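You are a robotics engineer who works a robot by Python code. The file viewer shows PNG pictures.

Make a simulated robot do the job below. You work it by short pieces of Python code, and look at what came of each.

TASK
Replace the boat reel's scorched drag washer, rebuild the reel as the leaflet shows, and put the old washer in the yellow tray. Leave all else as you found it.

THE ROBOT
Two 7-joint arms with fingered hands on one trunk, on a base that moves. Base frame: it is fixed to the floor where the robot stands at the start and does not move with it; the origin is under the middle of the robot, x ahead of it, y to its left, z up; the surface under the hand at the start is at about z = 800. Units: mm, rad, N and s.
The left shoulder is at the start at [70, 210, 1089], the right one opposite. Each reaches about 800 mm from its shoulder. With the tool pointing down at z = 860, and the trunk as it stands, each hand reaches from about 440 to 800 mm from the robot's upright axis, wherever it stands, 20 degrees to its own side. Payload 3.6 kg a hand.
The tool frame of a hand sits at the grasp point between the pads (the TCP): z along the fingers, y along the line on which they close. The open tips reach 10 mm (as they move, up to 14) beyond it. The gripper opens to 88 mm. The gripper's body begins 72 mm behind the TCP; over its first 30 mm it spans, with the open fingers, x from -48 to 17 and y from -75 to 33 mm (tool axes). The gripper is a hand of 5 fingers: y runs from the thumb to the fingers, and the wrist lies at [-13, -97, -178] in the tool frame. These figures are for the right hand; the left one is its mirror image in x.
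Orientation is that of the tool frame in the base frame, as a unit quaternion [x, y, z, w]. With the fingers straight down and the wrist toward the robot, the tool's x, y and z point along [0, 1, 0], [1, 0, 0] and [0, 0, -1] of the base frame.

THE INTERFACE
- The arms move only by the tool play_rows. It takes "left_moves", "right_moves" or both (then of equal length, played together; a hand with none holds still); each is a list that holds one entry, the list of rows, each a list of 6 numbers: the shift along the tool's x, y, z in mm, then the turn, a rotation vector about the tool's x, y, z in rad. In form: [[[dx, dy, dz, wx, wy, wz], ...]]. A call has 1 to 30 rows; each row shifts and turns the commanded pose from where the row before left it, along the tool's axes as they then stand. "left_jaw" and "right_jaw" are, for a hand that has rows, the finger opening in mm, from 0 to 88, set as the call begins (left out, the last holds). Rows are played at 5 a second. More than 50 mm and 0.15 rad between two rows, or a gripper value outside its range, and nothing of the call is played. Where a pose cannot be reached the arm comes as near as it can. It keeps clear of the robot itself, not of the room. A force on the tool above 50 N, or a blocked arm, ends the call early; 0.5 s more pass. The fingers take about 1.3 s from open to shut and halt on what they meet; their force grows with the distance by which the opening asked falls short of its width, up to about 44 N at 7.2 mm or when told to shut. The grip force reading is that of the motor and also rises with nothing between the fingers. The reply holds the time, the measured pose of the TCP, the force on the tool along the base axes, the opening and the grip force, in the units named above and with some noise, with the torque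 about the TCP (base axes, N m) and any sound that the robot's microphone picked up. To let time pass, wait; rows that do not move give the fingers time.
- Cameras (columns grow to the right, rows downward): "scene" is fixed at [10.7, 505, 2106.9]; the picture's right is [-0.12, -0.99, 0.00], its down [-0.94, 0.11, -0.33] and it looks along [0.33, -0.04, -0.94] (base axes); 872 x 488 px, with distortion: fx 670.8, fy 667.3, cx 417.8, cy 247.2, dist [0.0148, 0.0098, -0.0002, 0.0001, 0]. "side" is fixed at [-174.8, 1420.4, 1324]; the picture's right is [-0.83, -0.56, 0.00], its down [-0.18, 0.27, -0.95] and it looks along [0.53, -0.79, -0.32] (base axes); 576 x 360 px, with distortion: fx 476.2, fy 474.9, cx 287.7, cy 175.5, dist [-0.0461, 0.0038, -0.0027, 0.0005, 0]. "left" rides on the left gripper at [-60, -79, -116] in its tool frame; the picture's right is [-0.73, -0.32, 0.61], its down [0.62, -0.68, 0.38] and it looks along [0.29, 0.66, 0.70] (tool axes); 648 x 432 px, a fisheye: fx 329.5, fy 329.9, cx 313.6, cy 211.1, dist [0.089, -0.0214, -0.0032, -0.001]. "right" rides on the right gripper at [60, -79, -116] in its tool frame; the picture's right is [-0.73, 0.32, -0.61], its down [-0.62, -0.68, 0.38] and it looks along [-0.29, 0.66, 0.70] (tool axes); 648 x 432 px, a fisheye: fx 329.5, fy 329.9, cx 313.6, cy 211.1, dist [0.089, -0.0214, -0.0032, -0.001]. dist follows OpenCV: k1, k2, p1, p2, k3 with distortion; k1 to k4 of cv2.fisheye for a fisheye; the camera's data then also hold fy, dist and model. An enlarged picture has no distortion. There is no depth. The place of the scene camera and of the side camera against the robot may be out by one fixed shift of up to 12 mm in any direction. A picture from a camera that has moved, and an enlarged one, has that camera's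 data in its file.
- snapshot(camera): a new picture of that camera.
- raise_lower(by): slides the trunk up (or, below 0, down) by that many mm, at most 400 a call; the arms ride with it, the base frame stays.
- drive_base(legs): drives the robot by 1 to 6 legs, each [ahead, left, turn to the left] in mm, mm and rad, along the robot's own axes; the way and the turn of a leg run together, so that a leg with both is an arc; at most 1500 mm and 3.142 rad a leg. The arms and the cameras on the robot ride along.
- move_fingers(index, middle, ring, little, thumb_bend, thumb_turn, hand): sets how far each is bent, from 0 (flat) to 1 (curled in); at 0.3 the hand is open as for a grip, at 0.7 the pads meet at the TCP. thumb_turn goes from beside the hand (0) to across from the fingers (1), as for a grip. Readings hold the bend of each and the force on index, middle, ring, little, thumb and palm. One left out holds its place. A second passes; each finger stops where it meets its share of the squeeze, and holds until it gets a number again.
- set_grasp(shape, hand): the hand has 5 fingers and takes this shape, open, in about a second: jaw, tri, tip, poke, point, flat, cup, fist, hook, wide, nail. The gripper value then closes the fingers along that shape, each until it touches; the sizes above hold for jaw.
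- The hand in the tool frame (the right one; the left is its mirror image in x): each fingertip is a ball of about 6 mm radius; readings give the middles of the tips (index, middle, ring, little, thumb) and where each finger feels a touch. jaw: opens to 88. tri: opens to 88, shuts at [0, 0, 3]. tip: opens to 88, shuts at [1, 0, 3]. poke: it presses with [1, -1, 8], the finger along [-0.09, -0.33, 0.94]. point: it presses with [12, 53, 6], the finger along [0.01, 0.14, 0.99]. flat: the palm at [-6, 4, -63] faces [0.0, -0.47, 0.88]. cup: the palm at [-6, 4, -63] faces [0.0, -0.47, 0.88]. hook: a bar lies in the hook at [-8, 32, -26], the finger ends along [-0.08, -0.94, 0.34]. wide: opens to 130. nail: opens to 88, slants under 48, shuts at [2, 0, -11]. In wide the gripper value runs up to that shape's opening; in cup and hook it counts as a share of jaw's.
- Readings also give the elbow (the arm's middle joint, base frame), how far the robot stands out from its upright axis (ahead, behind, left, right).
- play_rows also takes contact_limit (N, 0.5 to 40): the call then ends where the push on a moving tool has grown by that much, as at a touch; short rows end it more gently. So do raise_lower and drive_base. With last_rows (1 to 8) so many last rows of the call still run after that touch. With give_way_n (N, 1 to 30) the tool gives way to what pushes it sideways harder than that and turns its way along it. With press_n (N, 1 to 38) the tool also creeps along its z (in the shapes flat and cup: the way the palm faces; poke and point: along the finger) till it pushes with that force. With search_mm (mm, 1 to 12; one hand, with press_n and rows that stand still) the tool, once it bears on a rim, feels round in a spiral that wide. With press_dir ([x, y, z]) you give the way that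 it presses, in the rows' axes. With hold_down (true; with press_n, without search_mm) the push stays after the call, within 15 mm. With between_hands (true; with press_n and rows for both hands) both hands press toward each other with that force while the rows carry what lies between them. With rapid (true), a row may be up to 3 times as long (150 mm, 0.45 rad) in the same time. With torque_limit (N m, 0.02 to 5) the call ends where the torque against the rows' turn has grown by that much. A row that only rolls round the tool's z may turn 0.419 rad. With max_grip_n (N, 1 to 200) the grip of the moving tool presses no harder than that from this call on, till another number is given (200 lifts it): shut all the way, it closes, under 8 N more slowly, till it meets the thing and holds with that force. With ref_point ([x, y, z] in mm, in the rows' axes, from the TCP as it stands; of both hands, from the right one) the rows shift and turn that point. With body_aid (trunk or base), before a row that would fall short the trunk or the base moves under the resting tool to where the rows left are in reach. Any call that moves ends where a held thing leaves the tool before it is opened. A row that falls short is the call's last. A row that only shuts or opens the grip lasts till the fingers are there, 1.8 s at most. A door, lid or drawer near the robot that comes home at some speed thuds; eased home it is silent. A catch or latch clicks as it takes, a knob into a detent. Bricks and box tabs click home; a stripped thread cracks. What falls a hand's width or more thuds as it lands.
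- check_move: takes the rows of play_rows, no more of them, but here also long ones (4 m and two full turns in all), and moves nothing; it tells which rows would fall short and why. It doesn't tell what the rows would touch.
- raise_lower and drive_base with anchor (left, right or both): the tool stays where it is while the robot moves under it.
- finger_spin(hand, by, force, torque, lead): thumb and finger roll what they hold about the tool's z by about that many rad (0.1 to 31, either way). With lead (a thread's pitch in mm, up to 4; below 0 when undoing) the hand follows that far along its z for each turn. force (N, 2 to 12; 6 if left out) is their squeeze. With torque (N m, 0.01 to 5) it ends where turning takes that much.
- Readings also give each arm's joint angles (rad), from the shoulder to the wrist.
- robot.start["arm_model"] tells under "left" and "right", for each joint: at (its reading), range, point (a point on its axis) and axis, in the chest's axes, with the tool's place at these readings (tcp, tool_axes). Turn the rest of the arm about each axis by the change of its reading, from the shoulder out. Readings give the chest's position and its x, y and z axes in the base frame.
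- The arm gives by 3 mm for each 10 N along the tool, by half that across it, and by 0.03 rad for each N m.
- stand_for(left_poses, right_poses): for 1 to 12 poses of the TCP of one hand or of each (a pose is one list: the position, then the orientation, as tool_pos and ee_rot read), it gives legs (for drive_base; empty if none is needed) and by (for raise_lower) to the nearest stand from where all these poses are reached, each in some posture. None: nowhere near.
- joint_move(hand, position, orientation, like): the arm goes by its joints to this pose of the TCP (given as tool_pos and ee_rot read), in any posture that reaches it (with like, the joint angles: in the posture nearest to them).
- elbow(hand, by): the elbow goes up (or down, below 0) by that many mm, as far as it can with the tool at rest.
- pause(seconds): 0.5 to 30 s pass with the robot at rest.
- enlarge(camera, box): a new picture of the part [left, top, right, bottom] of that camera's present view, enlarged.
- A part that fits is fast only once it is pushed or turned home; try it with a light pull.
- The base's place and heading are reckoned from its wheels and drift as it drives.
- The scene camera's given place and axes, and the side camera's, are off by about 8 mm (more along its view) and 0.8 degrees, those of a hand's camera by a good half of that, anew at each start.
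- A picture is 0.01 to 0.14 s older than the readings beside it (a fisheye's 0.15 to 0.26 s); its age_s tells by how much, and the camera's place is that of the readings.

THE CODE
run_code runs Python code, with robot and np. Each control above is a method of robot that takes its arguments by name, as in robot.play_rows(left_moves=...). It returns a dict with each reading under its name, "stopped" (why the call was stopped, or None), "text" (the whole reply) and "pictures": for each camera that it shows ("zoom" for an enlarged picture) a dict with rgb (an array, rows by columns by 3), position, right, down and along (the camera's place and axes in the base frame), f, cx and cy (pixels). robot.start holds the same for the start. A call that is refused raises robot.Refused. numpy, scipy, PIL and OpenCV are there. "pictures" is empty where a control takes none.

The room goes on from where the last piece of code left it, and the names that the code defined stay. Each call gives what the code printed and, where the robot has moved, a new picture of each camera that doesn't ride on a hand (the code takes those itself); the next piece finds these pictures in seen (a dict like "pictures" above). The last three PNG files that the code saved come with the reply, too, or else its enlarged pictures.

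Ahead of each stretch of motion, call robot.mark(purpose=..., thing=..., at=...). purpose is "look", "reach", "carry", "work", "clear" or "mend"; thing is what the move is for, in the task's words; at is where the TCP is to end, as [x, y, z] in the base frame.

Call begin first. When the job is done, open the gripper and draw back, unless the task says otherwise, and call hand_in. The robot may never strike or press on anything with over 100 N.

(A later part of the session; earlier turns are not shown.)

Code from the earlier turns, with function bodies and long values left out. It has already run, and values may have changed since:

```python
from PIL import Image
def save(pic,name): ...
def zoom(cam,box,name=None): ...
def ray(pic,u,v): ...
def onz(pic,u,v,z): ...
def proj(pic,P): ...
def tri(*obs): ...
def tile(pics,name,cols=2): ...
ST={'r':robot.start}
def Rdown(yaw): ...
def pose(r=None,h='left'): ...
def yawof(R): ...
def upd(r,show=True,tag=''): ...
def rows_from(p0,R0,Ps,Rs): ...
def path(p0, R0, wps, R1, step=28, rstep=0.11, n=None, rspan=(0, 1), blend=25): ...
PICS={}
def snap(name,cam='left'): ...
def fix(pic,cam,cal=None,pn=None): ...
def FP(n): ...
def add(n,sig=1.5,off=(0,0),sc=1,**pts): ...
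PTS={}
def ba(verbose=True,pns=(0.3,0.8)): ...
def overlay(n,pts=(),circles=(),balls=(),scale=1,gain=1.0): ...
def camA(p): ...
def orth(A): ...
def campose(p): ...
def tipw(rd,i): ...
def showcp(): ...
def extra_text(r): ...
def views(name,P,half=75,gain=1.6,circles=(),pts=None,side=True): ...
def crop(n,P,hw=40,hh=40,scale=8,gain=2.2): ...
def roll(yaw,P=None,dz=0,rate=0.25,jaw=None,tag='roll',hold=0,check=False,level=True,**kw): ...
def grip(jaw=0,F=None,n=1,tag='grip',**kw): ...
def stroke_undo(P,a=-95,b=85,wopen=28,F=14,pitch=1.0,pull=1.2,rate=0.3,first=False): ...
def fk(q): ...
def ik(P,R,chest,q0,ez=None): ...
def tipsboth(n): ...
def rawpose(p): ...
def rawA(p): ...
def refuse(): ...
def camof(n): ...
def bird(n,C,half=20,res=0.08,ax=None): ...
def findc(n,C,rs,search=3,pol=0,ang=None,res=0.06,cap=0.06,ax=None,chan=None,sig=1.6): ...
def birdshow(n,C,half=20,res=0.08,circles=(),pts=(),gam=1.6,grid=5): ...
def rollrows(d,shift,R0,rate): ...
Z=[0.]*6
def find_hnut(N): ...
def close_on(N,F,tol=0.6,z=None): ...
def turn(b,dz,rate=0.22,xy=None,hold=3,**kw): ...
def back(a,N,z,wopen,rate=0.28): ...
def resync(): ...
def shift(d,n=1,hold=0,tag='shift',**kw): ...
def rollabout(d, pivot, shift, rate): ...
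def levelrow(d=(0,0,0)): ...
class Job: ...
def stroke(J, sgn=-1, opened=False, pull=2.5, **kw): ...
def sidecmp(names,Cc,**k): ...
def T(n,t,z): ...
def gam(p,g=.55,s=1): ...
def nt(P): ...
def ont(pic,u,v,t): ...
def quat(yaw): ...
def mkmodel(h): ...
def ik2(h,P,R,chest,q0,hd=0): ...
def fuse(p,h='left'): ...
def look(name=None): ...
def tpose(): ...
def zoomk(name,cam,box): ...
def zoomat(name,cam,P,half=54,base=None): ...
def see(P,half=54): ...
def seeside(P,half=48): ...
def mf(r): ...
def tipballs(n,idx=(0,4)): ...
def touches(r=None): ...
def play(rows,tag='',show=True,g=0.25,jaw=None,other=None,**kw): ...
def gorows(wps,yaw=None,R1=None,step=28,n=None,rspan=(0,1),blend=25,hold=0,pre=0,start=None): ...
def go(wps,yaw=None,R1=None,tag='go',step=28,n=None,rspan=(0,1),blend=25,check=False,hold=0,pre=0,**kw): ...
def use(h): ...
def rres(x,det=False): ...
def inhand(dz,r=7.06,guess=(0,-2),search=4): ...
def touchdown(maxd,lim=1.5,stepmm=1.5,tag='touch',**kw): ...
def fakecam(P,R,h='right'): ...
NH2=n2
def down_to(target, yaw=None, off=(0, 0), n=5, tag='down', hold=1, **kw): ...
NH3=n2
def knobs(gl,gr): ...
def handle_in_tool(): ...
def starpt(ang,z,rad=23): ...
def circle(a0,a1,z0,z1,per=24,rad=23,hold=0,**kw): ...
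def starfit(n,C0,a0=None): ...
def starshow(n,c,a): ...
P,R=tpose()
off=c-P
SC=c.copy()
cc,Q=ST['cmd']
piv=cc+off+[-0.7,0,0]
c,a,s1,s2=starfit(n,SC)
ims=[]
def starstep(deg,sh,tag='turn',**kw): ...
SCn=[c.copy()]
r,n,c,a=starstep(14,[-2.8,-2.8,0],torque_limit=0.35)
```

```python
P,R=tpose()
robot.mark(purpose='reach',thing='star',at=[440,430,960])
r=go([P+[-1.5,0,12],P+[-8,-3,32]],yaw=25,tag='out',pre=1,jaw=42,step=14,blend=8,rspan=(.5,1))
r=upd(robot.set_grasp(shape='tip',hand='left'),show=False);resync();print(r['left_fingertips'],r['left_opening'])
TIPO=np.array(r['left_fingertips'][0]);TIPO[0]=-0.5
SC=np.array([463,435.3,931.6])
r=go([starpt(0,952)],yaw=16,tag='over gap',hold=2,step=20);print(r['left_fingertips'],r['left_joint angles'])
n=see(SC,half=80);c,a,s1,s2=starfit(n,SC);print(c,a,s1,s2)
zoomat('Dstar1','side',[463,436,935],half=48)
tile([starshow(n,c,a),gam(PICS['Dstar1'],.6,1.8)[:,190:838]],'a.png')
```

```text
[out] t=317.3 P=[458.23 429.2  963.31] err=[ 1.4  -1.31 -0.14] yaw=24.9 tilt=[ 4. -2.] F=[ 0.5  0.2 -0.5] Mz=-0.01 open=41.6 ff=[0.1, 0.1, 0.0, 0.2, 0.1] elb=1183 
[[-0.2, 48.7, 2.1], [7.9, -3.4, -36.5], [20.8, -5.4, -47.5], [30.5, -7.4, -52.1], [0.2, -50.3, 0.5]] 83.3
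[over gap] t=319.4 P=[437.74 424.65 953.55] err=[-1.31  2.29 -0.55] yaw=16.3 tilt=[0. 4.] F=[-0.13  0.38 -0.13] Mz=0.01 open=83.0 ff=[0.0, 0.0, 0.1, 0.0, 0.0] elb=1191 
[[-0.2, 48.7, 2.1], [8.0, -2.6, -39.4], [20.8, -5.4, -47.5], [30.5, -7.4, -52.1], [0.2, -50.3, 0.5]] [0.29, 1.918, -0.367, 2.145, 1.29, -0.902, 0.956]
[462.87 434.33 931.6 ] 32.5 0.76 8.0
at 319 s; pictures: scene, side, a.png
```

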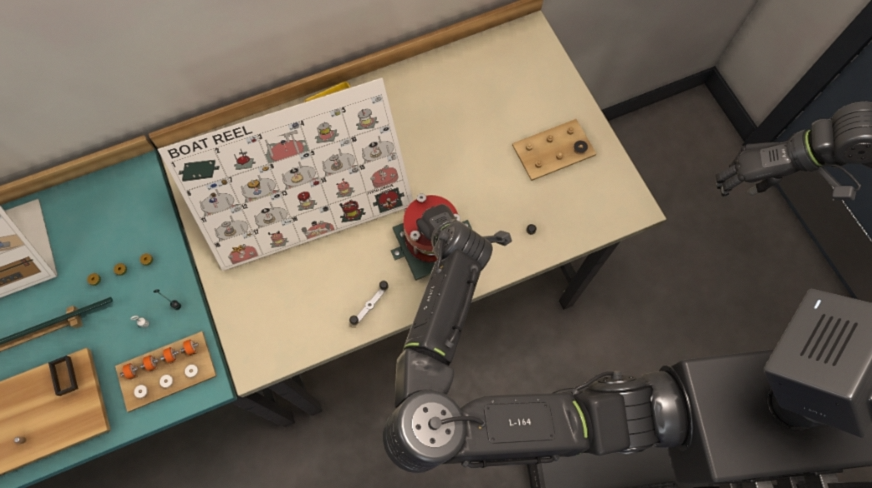

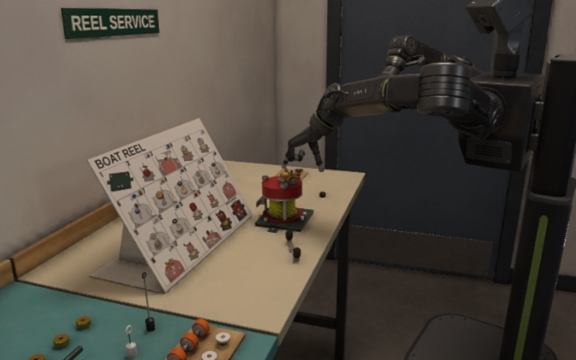

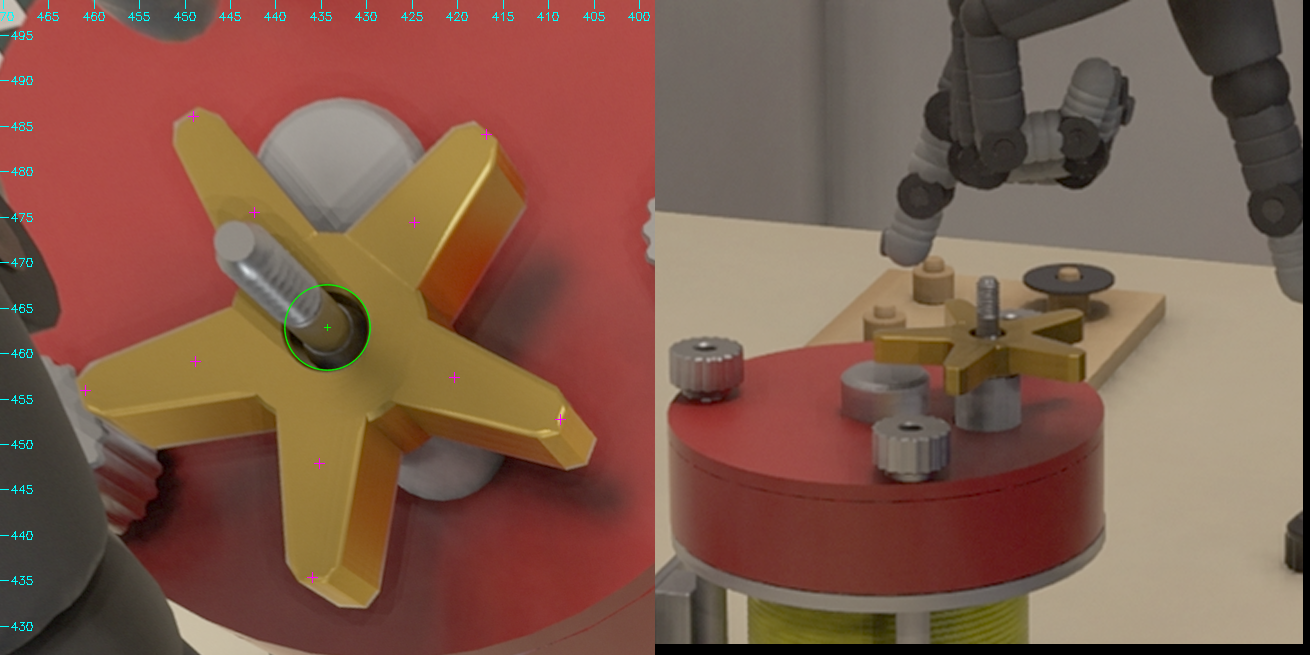

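```python
SC=np.array([462.9,434.7,931.6])
r=go([starpt(-3,929.3)],yaw=16,tag='into gap',step=12)
robot.mark(purpose='work',thing='star',at=list(map(float,starpt(-3,931))))
r=circle(-3,69,929.3,929.5,per=12,contact_limit=3.5);print(touches())
if not r['stopped']:
    r=circle(69,69+648,929.5,931.3,per=24,hold=1);print(touches())
n=see(SC,half=80);zoomat('Dstar2','side',[463,436,935],half=48)
sidecmp(['Dstar0','Dstar1','Dstar2'],[463,435,931],hw=60,hh=45)
Image.fromarray(overlay(n,gain=1.3)).save('b.png')
```

```text
[into gap] t=320.8 P=[437.43 421.67 932.01] err=[-1.49  1.12  0.61] yaw=16.3 tilt=[-2.  4.] F=[0.5 0.3 0. ] Mz=-0.02 open=83.0 ff=[0.1, 0.0, 0.0, 0.0, 0.1] elb=1180 
[circle] t=322.7 P=[424.26 444.64 931.05] err=[ 0.07  1.41 -0.55] yaw=15.8 tilt=[-3.  3.] F=[ 1.7 -0.4  1. ] Mz=-0.02 open=82.2 ff=[1.6, 0.1, 0.1, 0.0, 0.0] elb=1201 
[[0.4, 44.9, -0.1], None, None, None, None]
[circle] t=329.2 P=[438.6  420.64 933.32] err=[-0.31  0.09 -0.08] yaw=15.9 tilt=[-3.  2.] F=[-0.1 -2.4 -0.1] Mz=-0.07 open=87.2 ff=[1.7, 0.0, 0.1, 0.0, 0.0] elb=1176 
[[3.9, 49.4, 0.6], None, None, None, None]
at 329 s; pictures: scene, side, b.png
```

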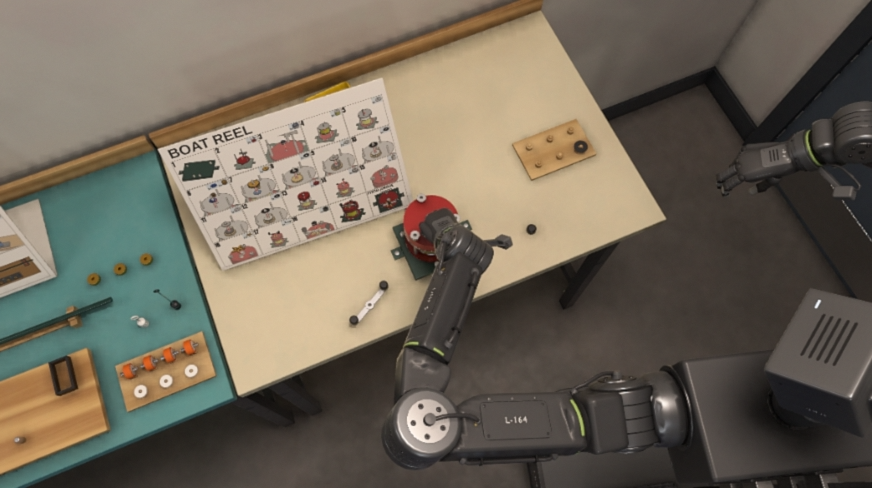

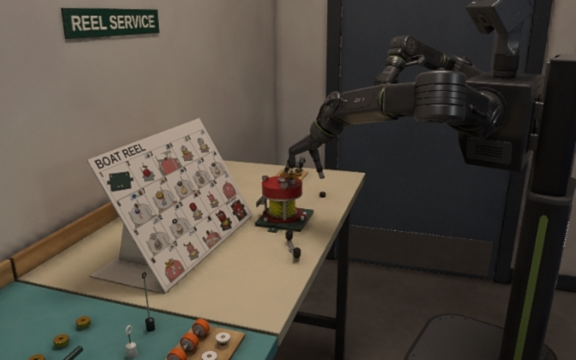

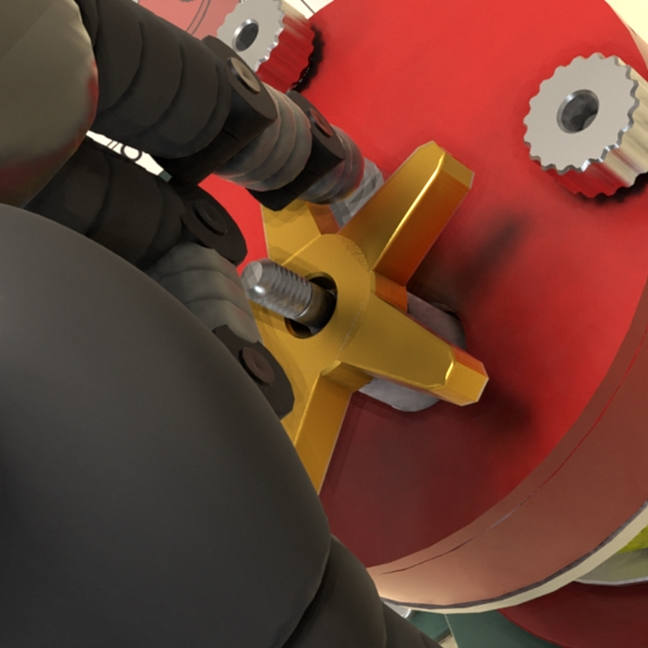

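```python
sidecmp(['Dstar0','Dstar1','Dstar2'],[463,435,931],hw=50,hh=55)
Image.open('a.png').save('c.png')
```

```text
at 329 s; pictures: a.png, c.png
```

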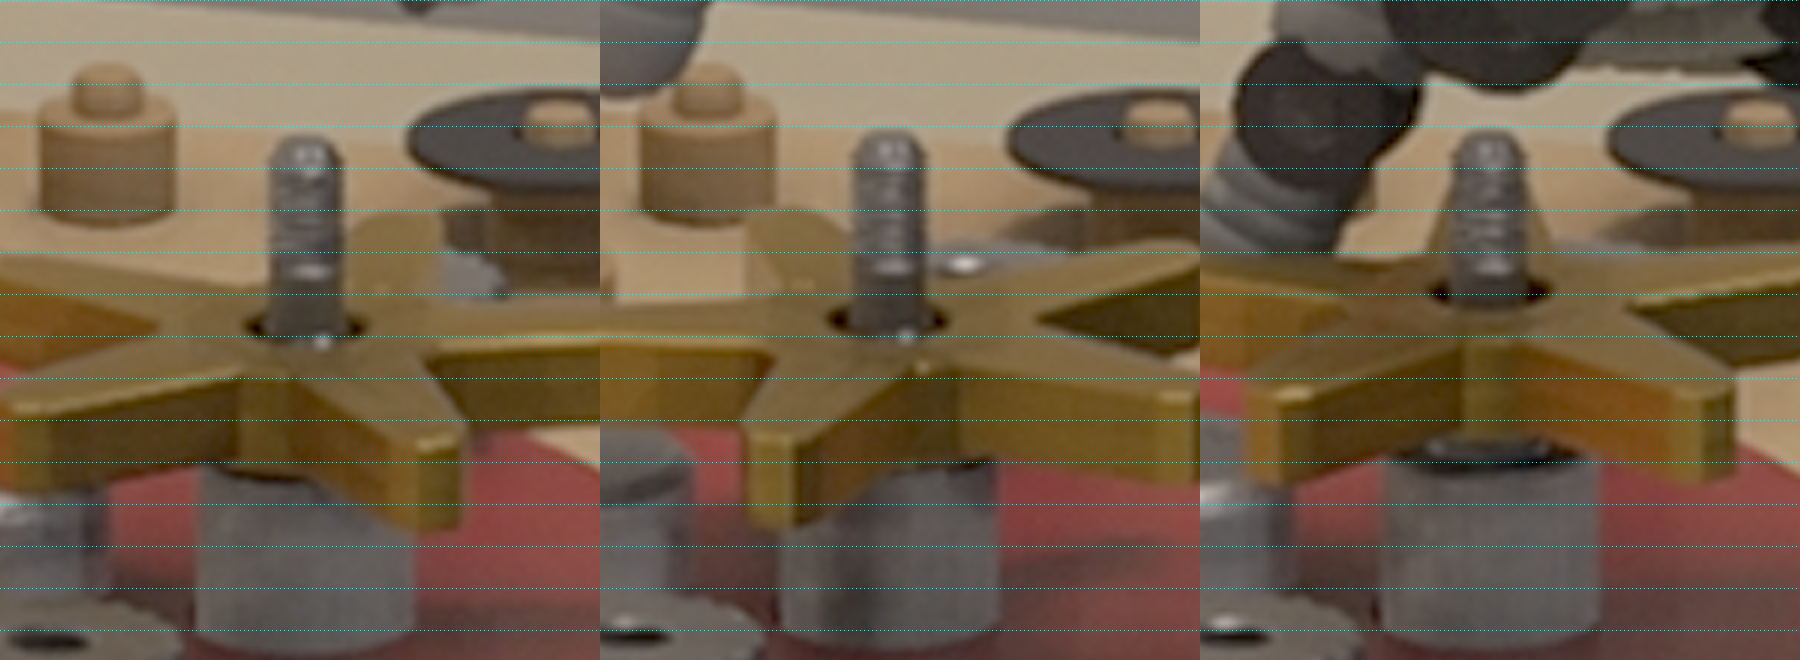

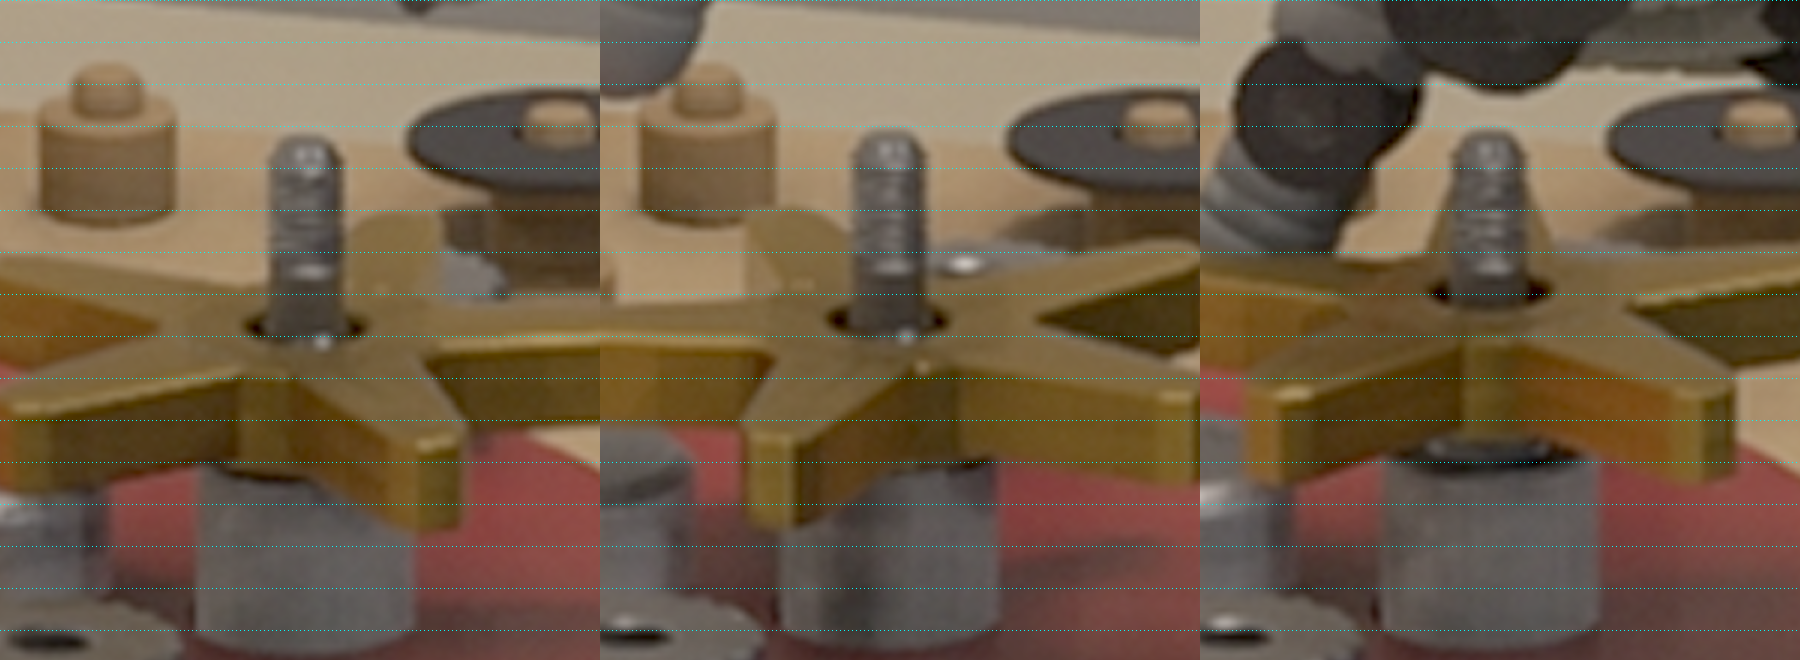

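```python
r=circle(-3,-3+720,931.3,933.3,per=26,hold=1);print(touches())
zoomat('Dstar3','side',[463,436,935],half=48)
sidecmp(['Dstar1','Dstar2','Dstar3'],[463,435,931],hw=50,hh=55)
```

```text
[circle] t=335.7 P=[437.74 420.68 936.98] err=[-1.18  0.13  1.58] yaw=15.8 tilt=[-3.  1.] F=[-0.5 -1.6 -0.3] Mz=-0.06 open=80.5 ff=[1.5, 0.0, 0.0, 0.0, 0.0] elb=1175 
[[2.8, 51.8, 1.6], None, None, None, None]
at 337 s; pictures: scene, side, a.png
```

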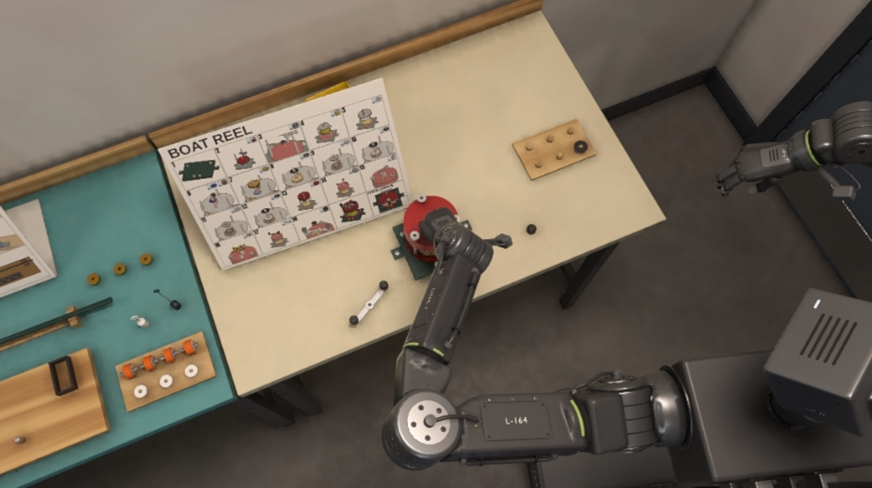

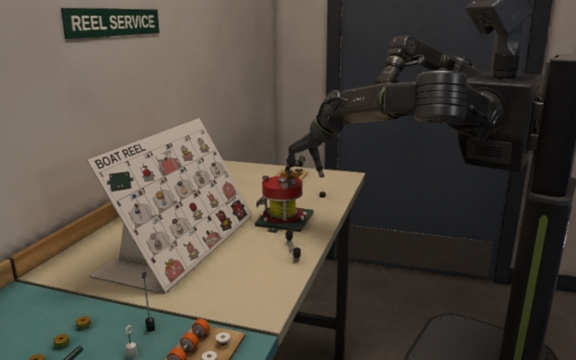

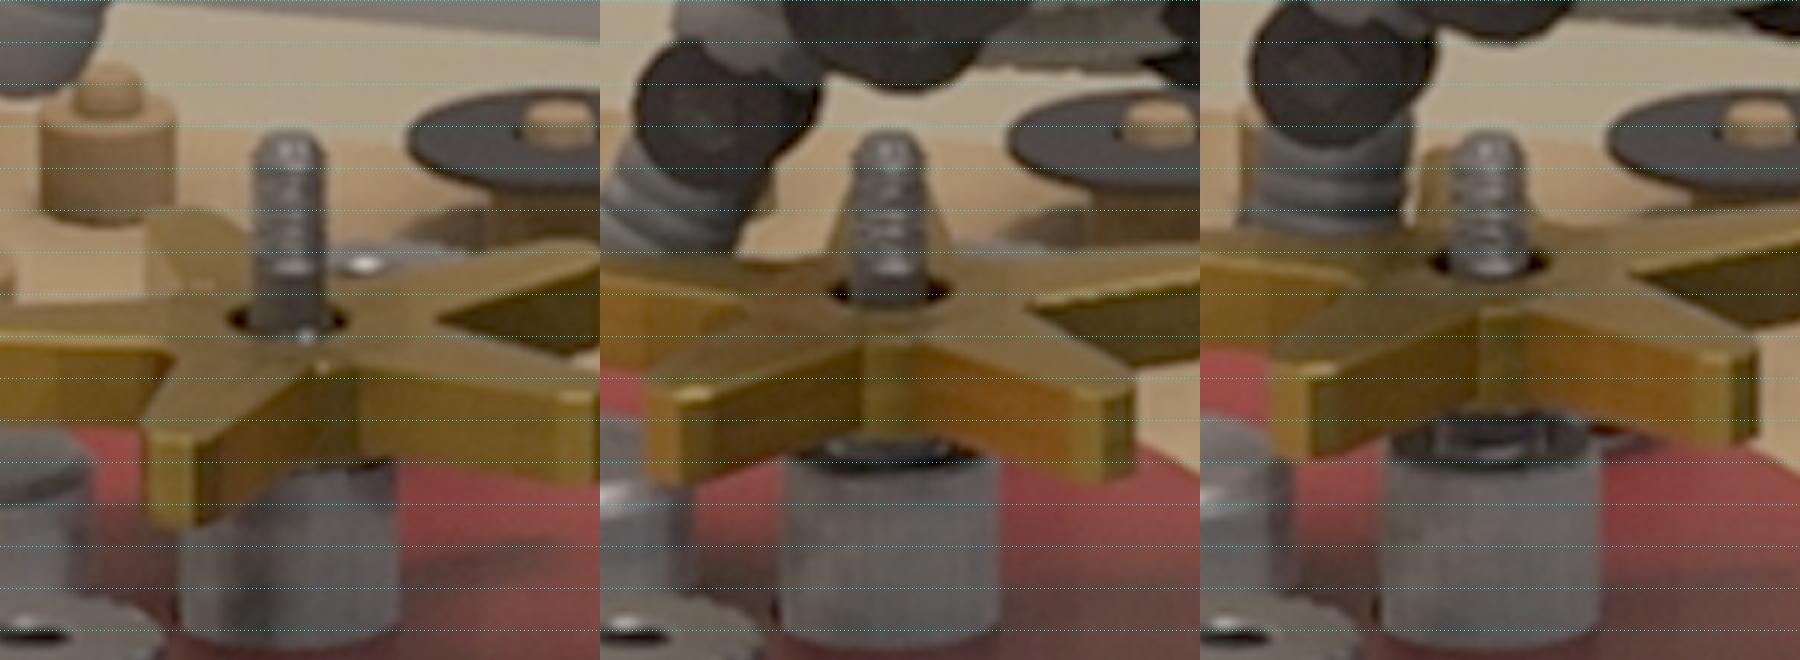

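```python
r=circle(-3,-3+360,933.3,934.3,per=24,hold=2);print(touches())
zoomat('Dstar4','side',[463,436,935],half=48)
sidecmp(['Dstar2','Dstar3','Dstar4'],[463,435,931],hw=50,hh=55)
```

```text
[circle] t=342.7 P=[437.05 421.13 938.12] err=[-1.87  0.57  1.72] yaw=16.1 tilt=[-4.  1.] F=[0.05 0.26 0.35] Mz=0.01 open=83.2 ff=[0.0, 0.0, 0.1, 0.0, 0.0] elb=1175 
[None, None, None, None, None]
at 343 s; pictures: scene, side, a.png
```

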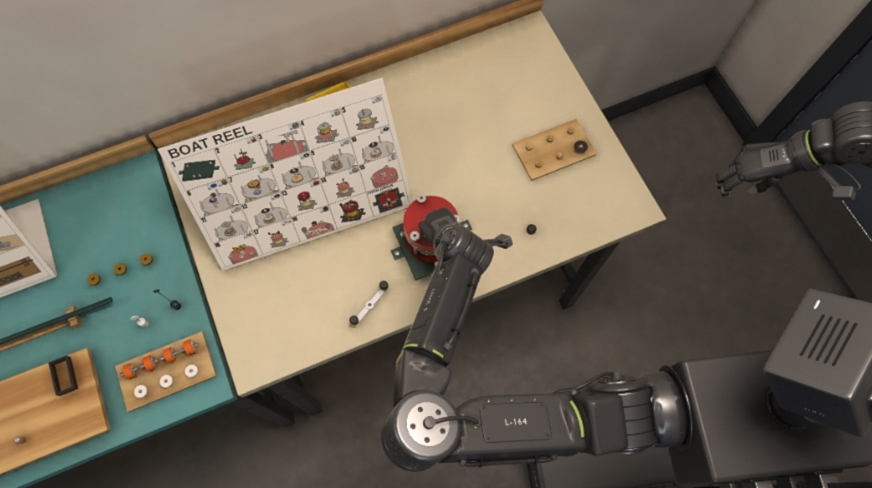

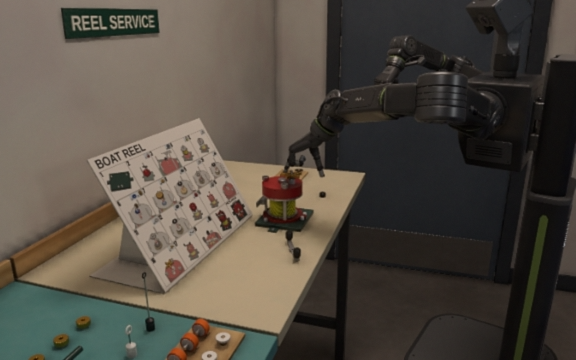

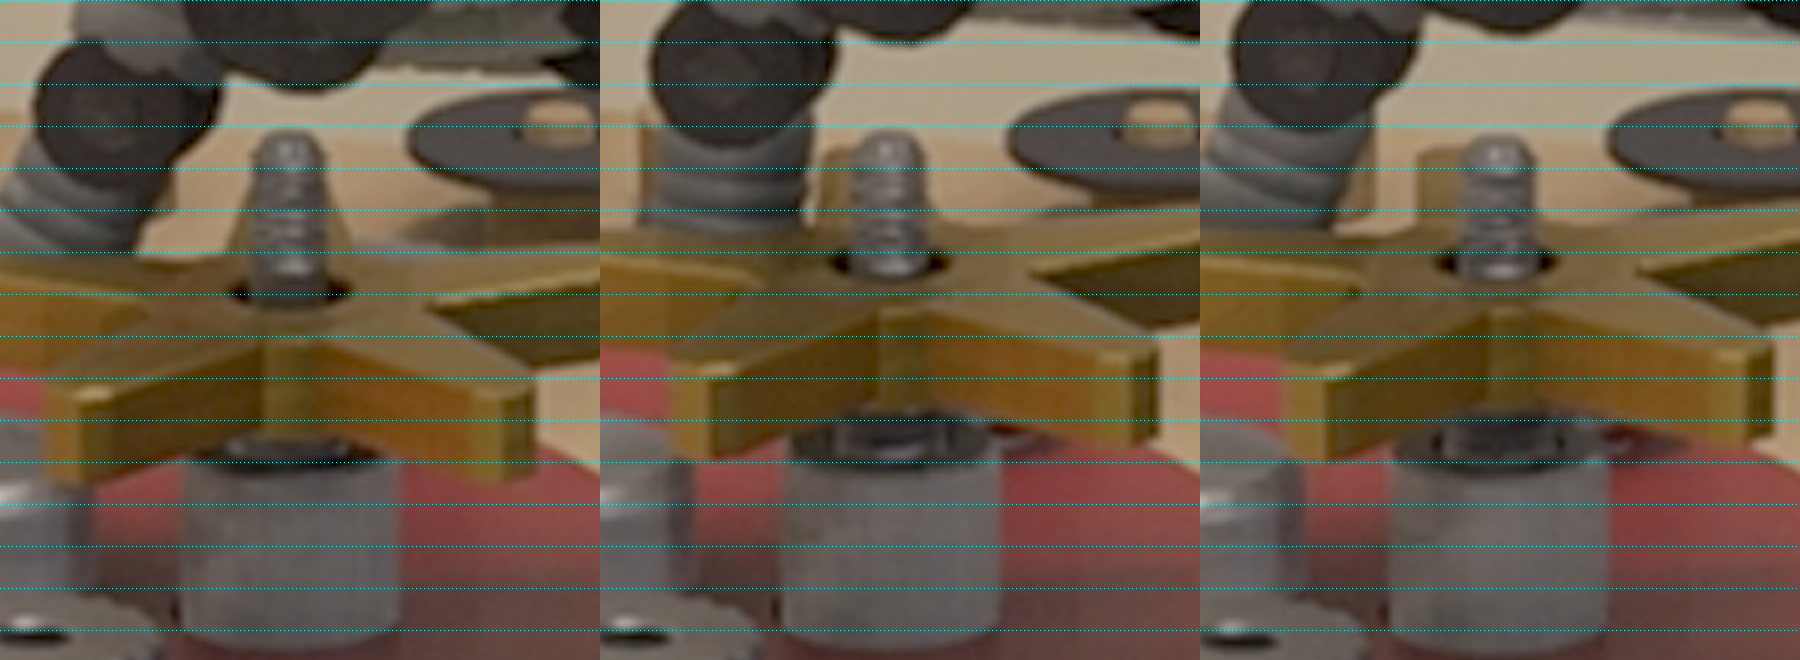

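```python
P,R=tpose()
robot.mark(purpose='reach',thing='star',at=[464,435,962])
r=go([P+[0,0,18],[464,435,964]],yaw=18,tag='over',step=14,blend=10,jaw=58)
r=upd(robot.set_grasp(shape='tri',hand='left'),show=False);resync()
SC=np.array([462.9,434.9,935.7])
n=see(SC,half=80);c,a,s1,s2=starfit(n,SC);print(c,a,s1,s2);SC=c.copy()
if s2>5:
    r=down_to([SC[0],SC[1],935.6],yaw=a,off=(0.4,-1.5),hold=2,jaw=58)
    n=see(SC,half=80);c,a2,s1,s2=starfit(n,SC);P,R=tpose();print(R.T@(c-P),a2,s1,s2)
    r=play([Z,Z,Z],tag='close',jaw=0,max_grip_n=8,g=0);print(touches(),r['left_grip_force'])
n=see(SC,half=80);ns=seeside([463,436,940])
tile([overlay(n,gain=1.3),gam(PICS[ns],.6,1.8)[:,190:838]],'a.png')
```

```text
[over] t=344.4 P=[463.12 434.89 965.  ] err=[-0.88 -0.11  1.  ] yaw=17.6 tilt=[-6. -1.] F=[ 0.4 -0.1 -0.3] Mz=0.0 open=59.1 ff=[0.1, 0.1, 0.0, 0.0, 0.0] elb=1162 
[463.08 436.09 935.7 ] 18.0 0.8 9.0
[down] t=348.8 P=[464.62 436.85 937.02] err=[-0.01  0.68  1.42] yaw=18.2 tilt=[ 3. -2.] F=[-0.02 -0.02 -0.16] Mz=-0.04 open=59.5 ff=[0.0, 0.0, 0.0, 0.0, 0.0] elb=1148 
[ 0.94 -2.19  1.31] 18.5 0.69 5.9
[close] t=351.4 P=[464.13 437.   937.07] err=[-0.5   0.66  1.12] yaw=18.2 tilt=[ 4. -2.] F=[0.17 0.46 0.11] Mz=-0.02 open=22.7 ff=[2.3, 5.7, 0.1, 0.0, 5.7] elb=1148 
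[[-3.1, 24.9, 2.8], [4.7, 9.5, 2.7], None, None, [0.1, -14.9, 2.0]] 5.7
at 351 s; pictures: scene, side, a.png
```

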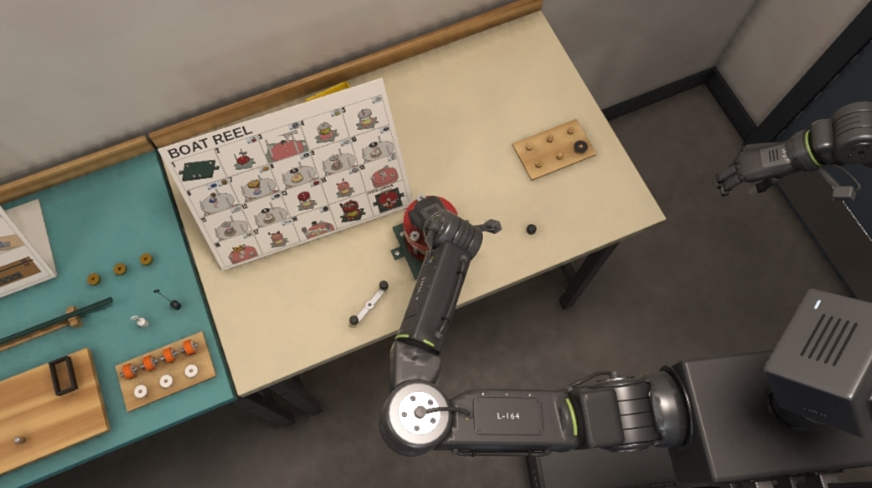

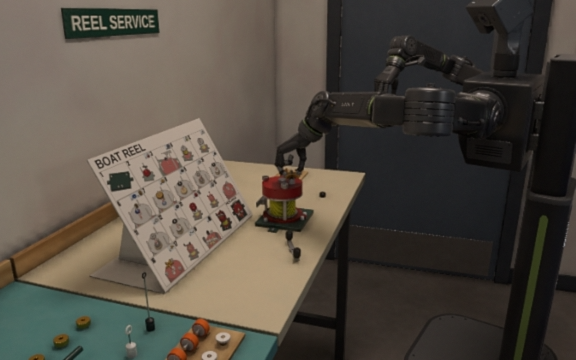

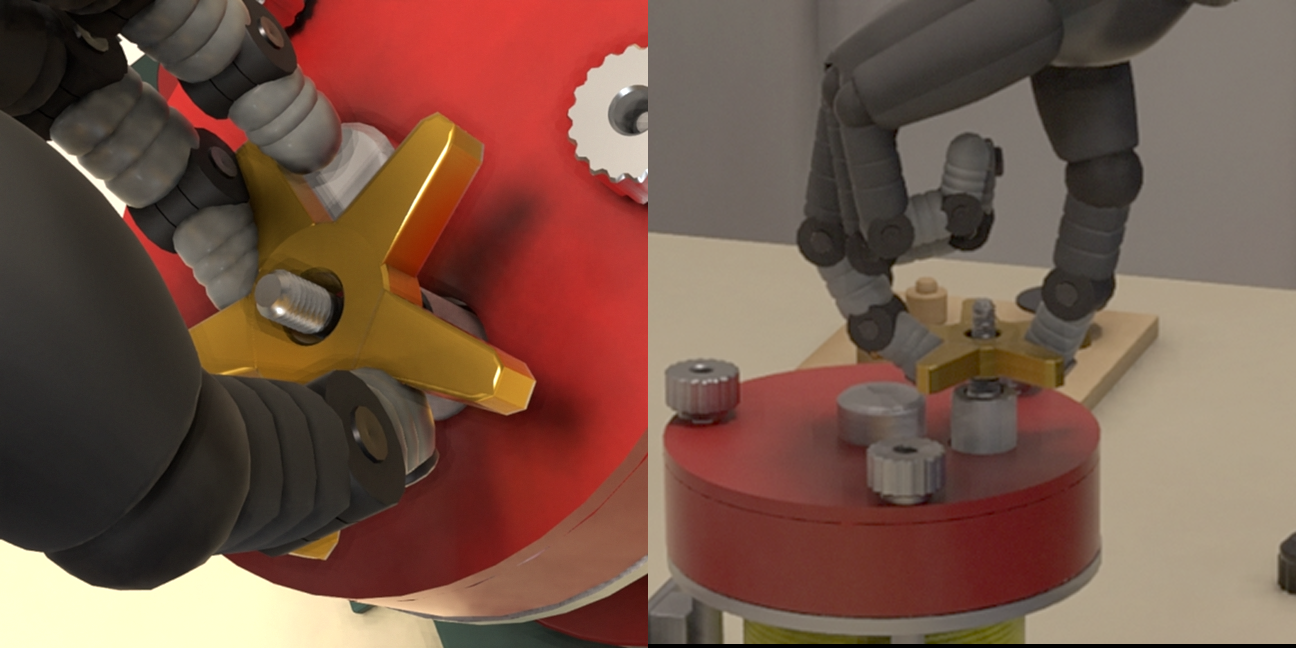

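```python
robot.mark(purpose='carry',thing='star',at=[464,437,961])
r=shift([0,0,24],n=8,hold=1,tag='lift',contact_limit=3.5);print(touches(),r['left_grip_force'])
P,R=tpose();n=see(P,half=80);ns=seeside([463,436,945])
tile([overlay(n,gain=1.3),gam(PICS[ns],.6,1.8)[:,190:838]],'a.png')
```

```text
[lift] t=353.5 P=[464.75 436.34 960.84] err=[ 0.12 -0.    0.89] yaw=18.2 tilt=[ 2. -2.] F=[-0.1  0.2  0.2] Mz=0.02 open=22.9 ff=[2.4, 6.5, 0.0, 0.0, 5.8] elb=1156 
[[-3.0, 23.3, 3.0], [5.4, 9.7, 3.5], None, None, [0.5, -15.3, 2.1]] 5.7
at 354 s; pictures: scene, side, a.png
```

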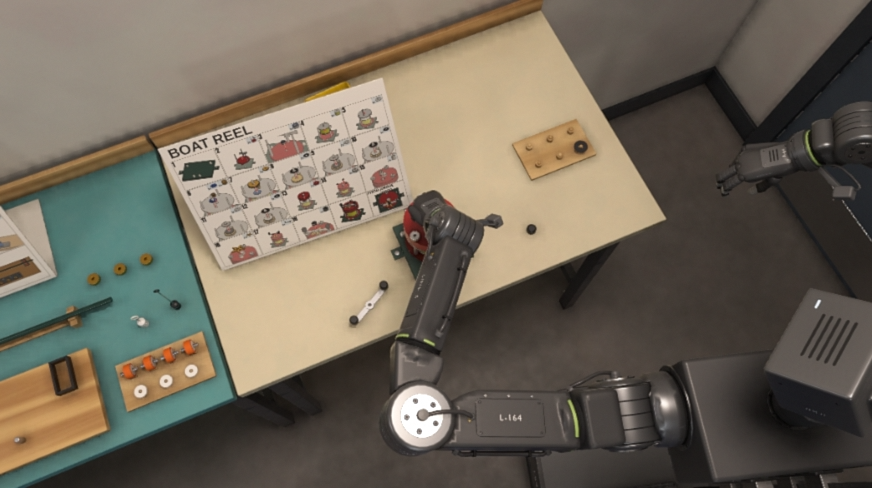

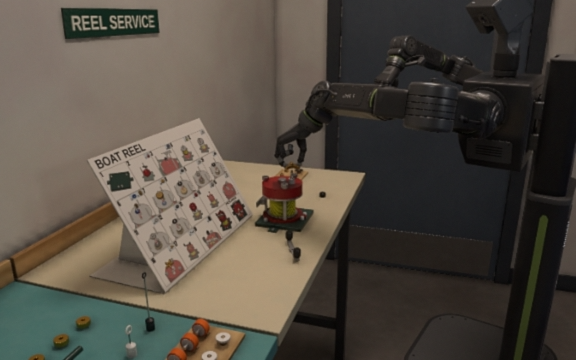

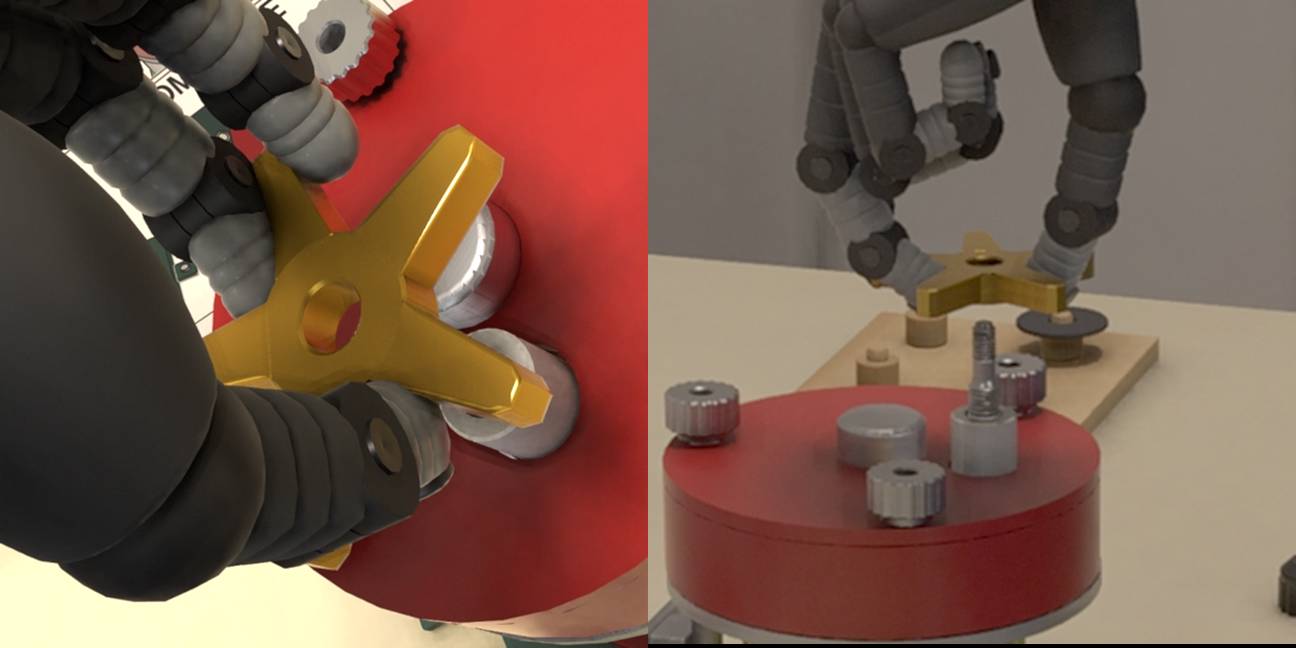

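```python
import inspect
print(tpose(), ST['r'].keys())
```

```text
(array([464.75, 436.34, 960.84]), array([[-0.31,  0.95,  0.  ],
       [ 0.95,  0.31, -0.  ],
       [-0.  ,  0.  , -1.  ]])) dict_keys(['stopped', 'text', 'time_s', 'left_tool_pos', 'left_ee_rot', 'left_contact_force', 'left_moment', 'left_opening', 'left_grip_force', 'left_shape', 'left_bend', 'left_finger forces', 'left_fingertips', 'left_touch', 'left_joint angles', 'left_elbow', 'right_tool_pos', 'right_ee_rot', 'right_contact_force', 'right_moment', 'right_opening', 'right_grip_force', 'right_shape', 'right_bend', 'right_finger forces', 'right_fingertips', 'right_joint angles', 'right_elbow', "left joints allow a turn about the tool's z of", 'trunk travel left (down, up)', 'robot x, y, heading', 'stands out', 'chest position', 'chest axes', 'pictures'])
at 354 s; pictures: none, as the robot has not moved
```

```python
import PIL.Image as I
a=robot.snapshot(camera='scene')['pictures']['scene']['rgb'];b=robot.snapshot(camera='left')['pictures']['left']['rgb'];c=robot.snapshot(camera='side')['pictures']['side']['rgb']
I.fromarray(np.asarray(a)).resize((1744,976),I.BICUBIC).save('a.png');I.fromarray(np.asarray(b)).resize((1296,864),I.BICUBIC).save('b.png');I.fromarray(np.asarray(c)).resize((1152,720),I.BICUBIC).save('c.png')
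```

```text
at 354 s; pictures: a.png, b.png, c.png
```

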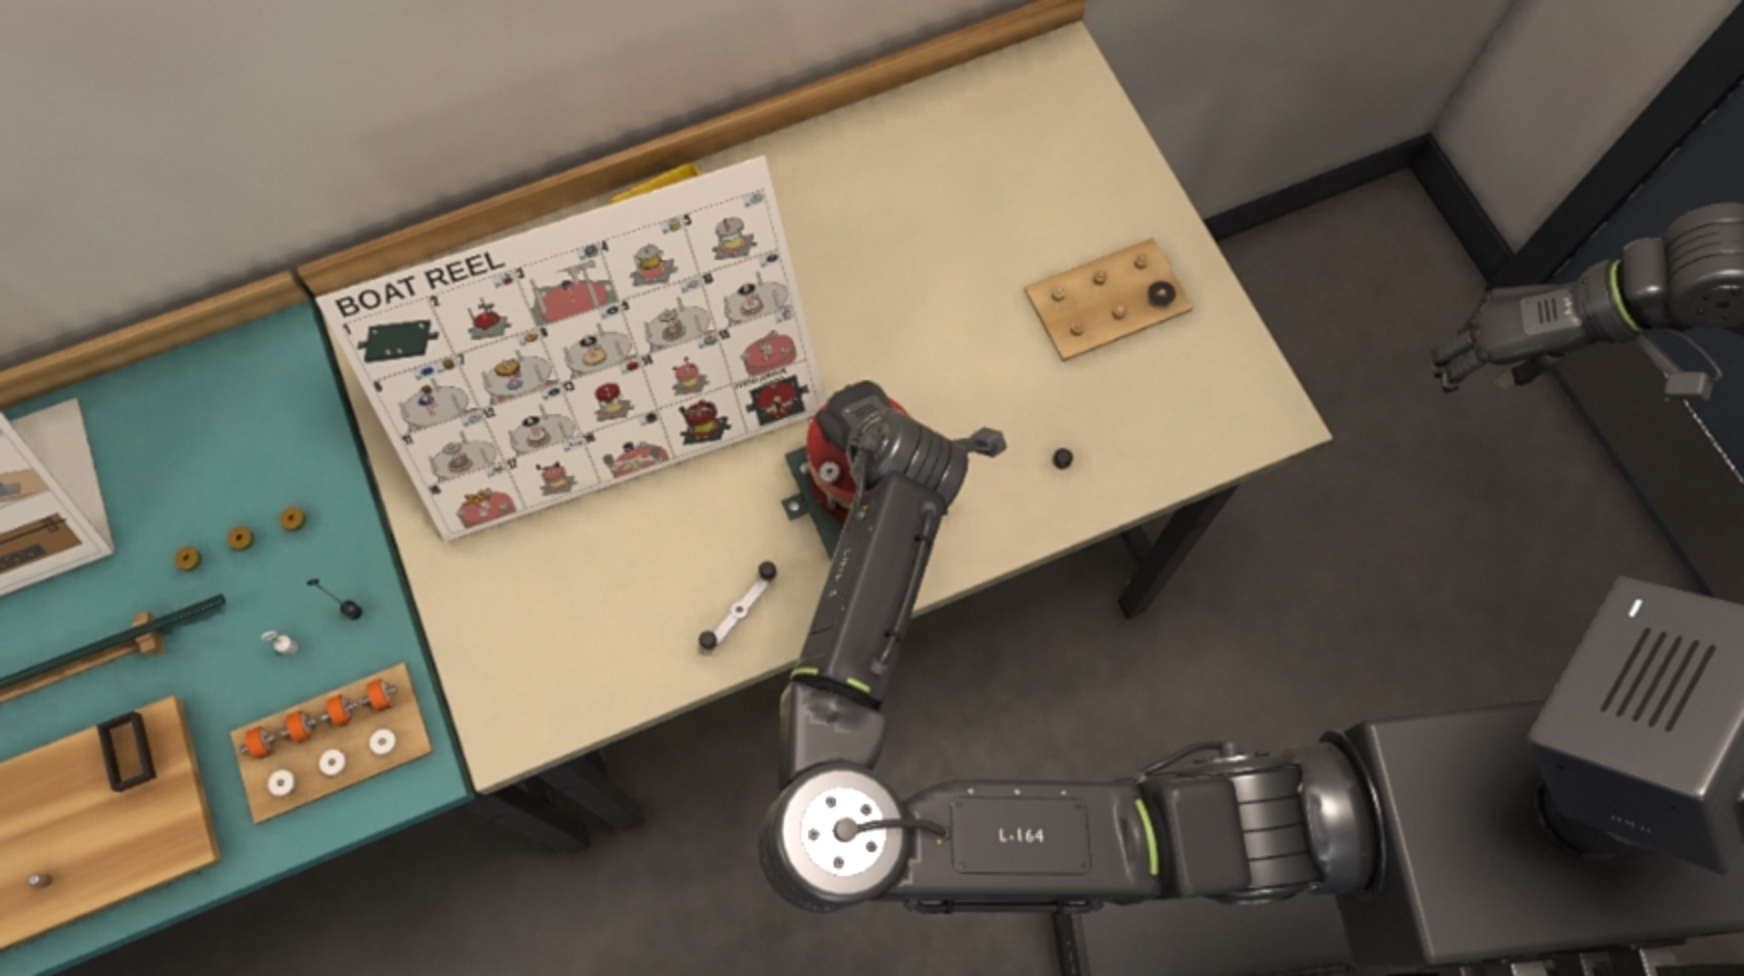

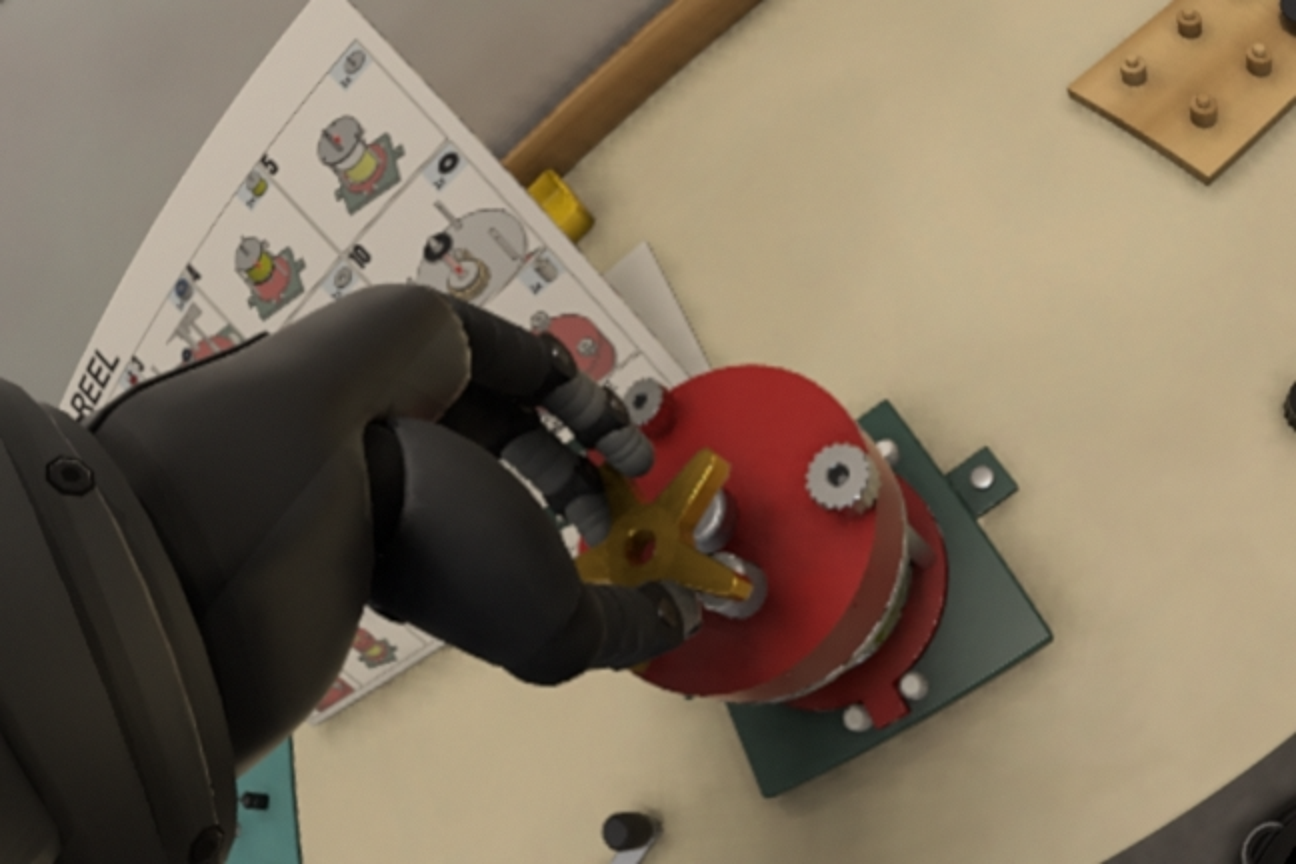

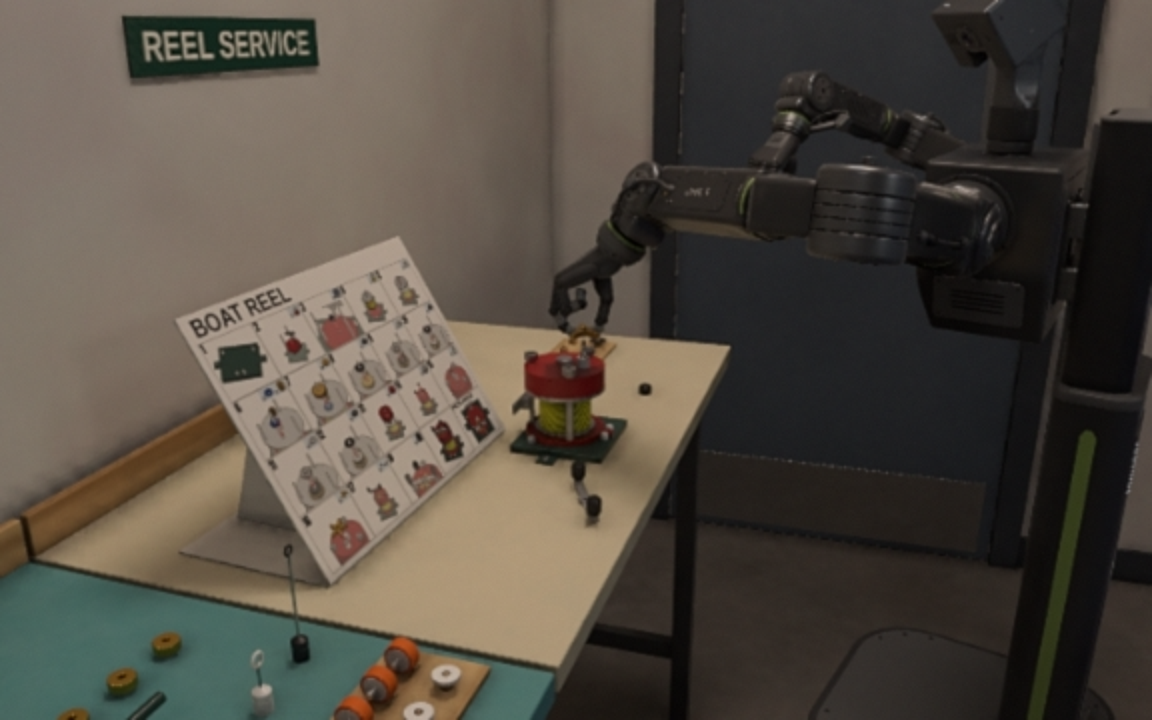

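```python
tg=T(115,-140,822)
wps=[T(30,-70,962),T(110,-135,880),tg]
print(go(wps,yaw=10,check=True))
robot.mark(purpose='carry',thing='star',at=list(map(float,T(115,-140,811))))
r=go(wps,yaw=10,step=26,tag='carry',hold=0)
r=touchdown(14,lim=1.5,stepmm=2)
n=see(tpose()[0],half=90);tile([FP(n)['rgb']],'a.png',1)
```

```text
every row is in reach
[carry] t=357.0 P=[637.44 340.06 822.45] err=[0.66 1.36 0.45] yaw=10.3 tilt=[0. 1.] F=[-0.3 -0.3  0.5] Mz=-0.01 open=23.1 ff=[1.9, 6.2, 0.0, 0.0, 5.3] elb=1166 
[touch] t=359.1 P=[638.01 340.92 810.71] err=[1.07 1.88 2.6 ] yaw=10.4 tilt=[0. 1.] F=[0.  0.  1.5] Mz=-0.01 open=23.0 ff=[1.9, 6.9, 0.0, 0.0, 5.5] elb=1172 ["stopped in row 7 (left hand): the force on the tool changed by as much as was asked; the commanded pose now lies on the row's line, as far along as the tool got"]
at 359 s; pictures: scene, side, a.png
```

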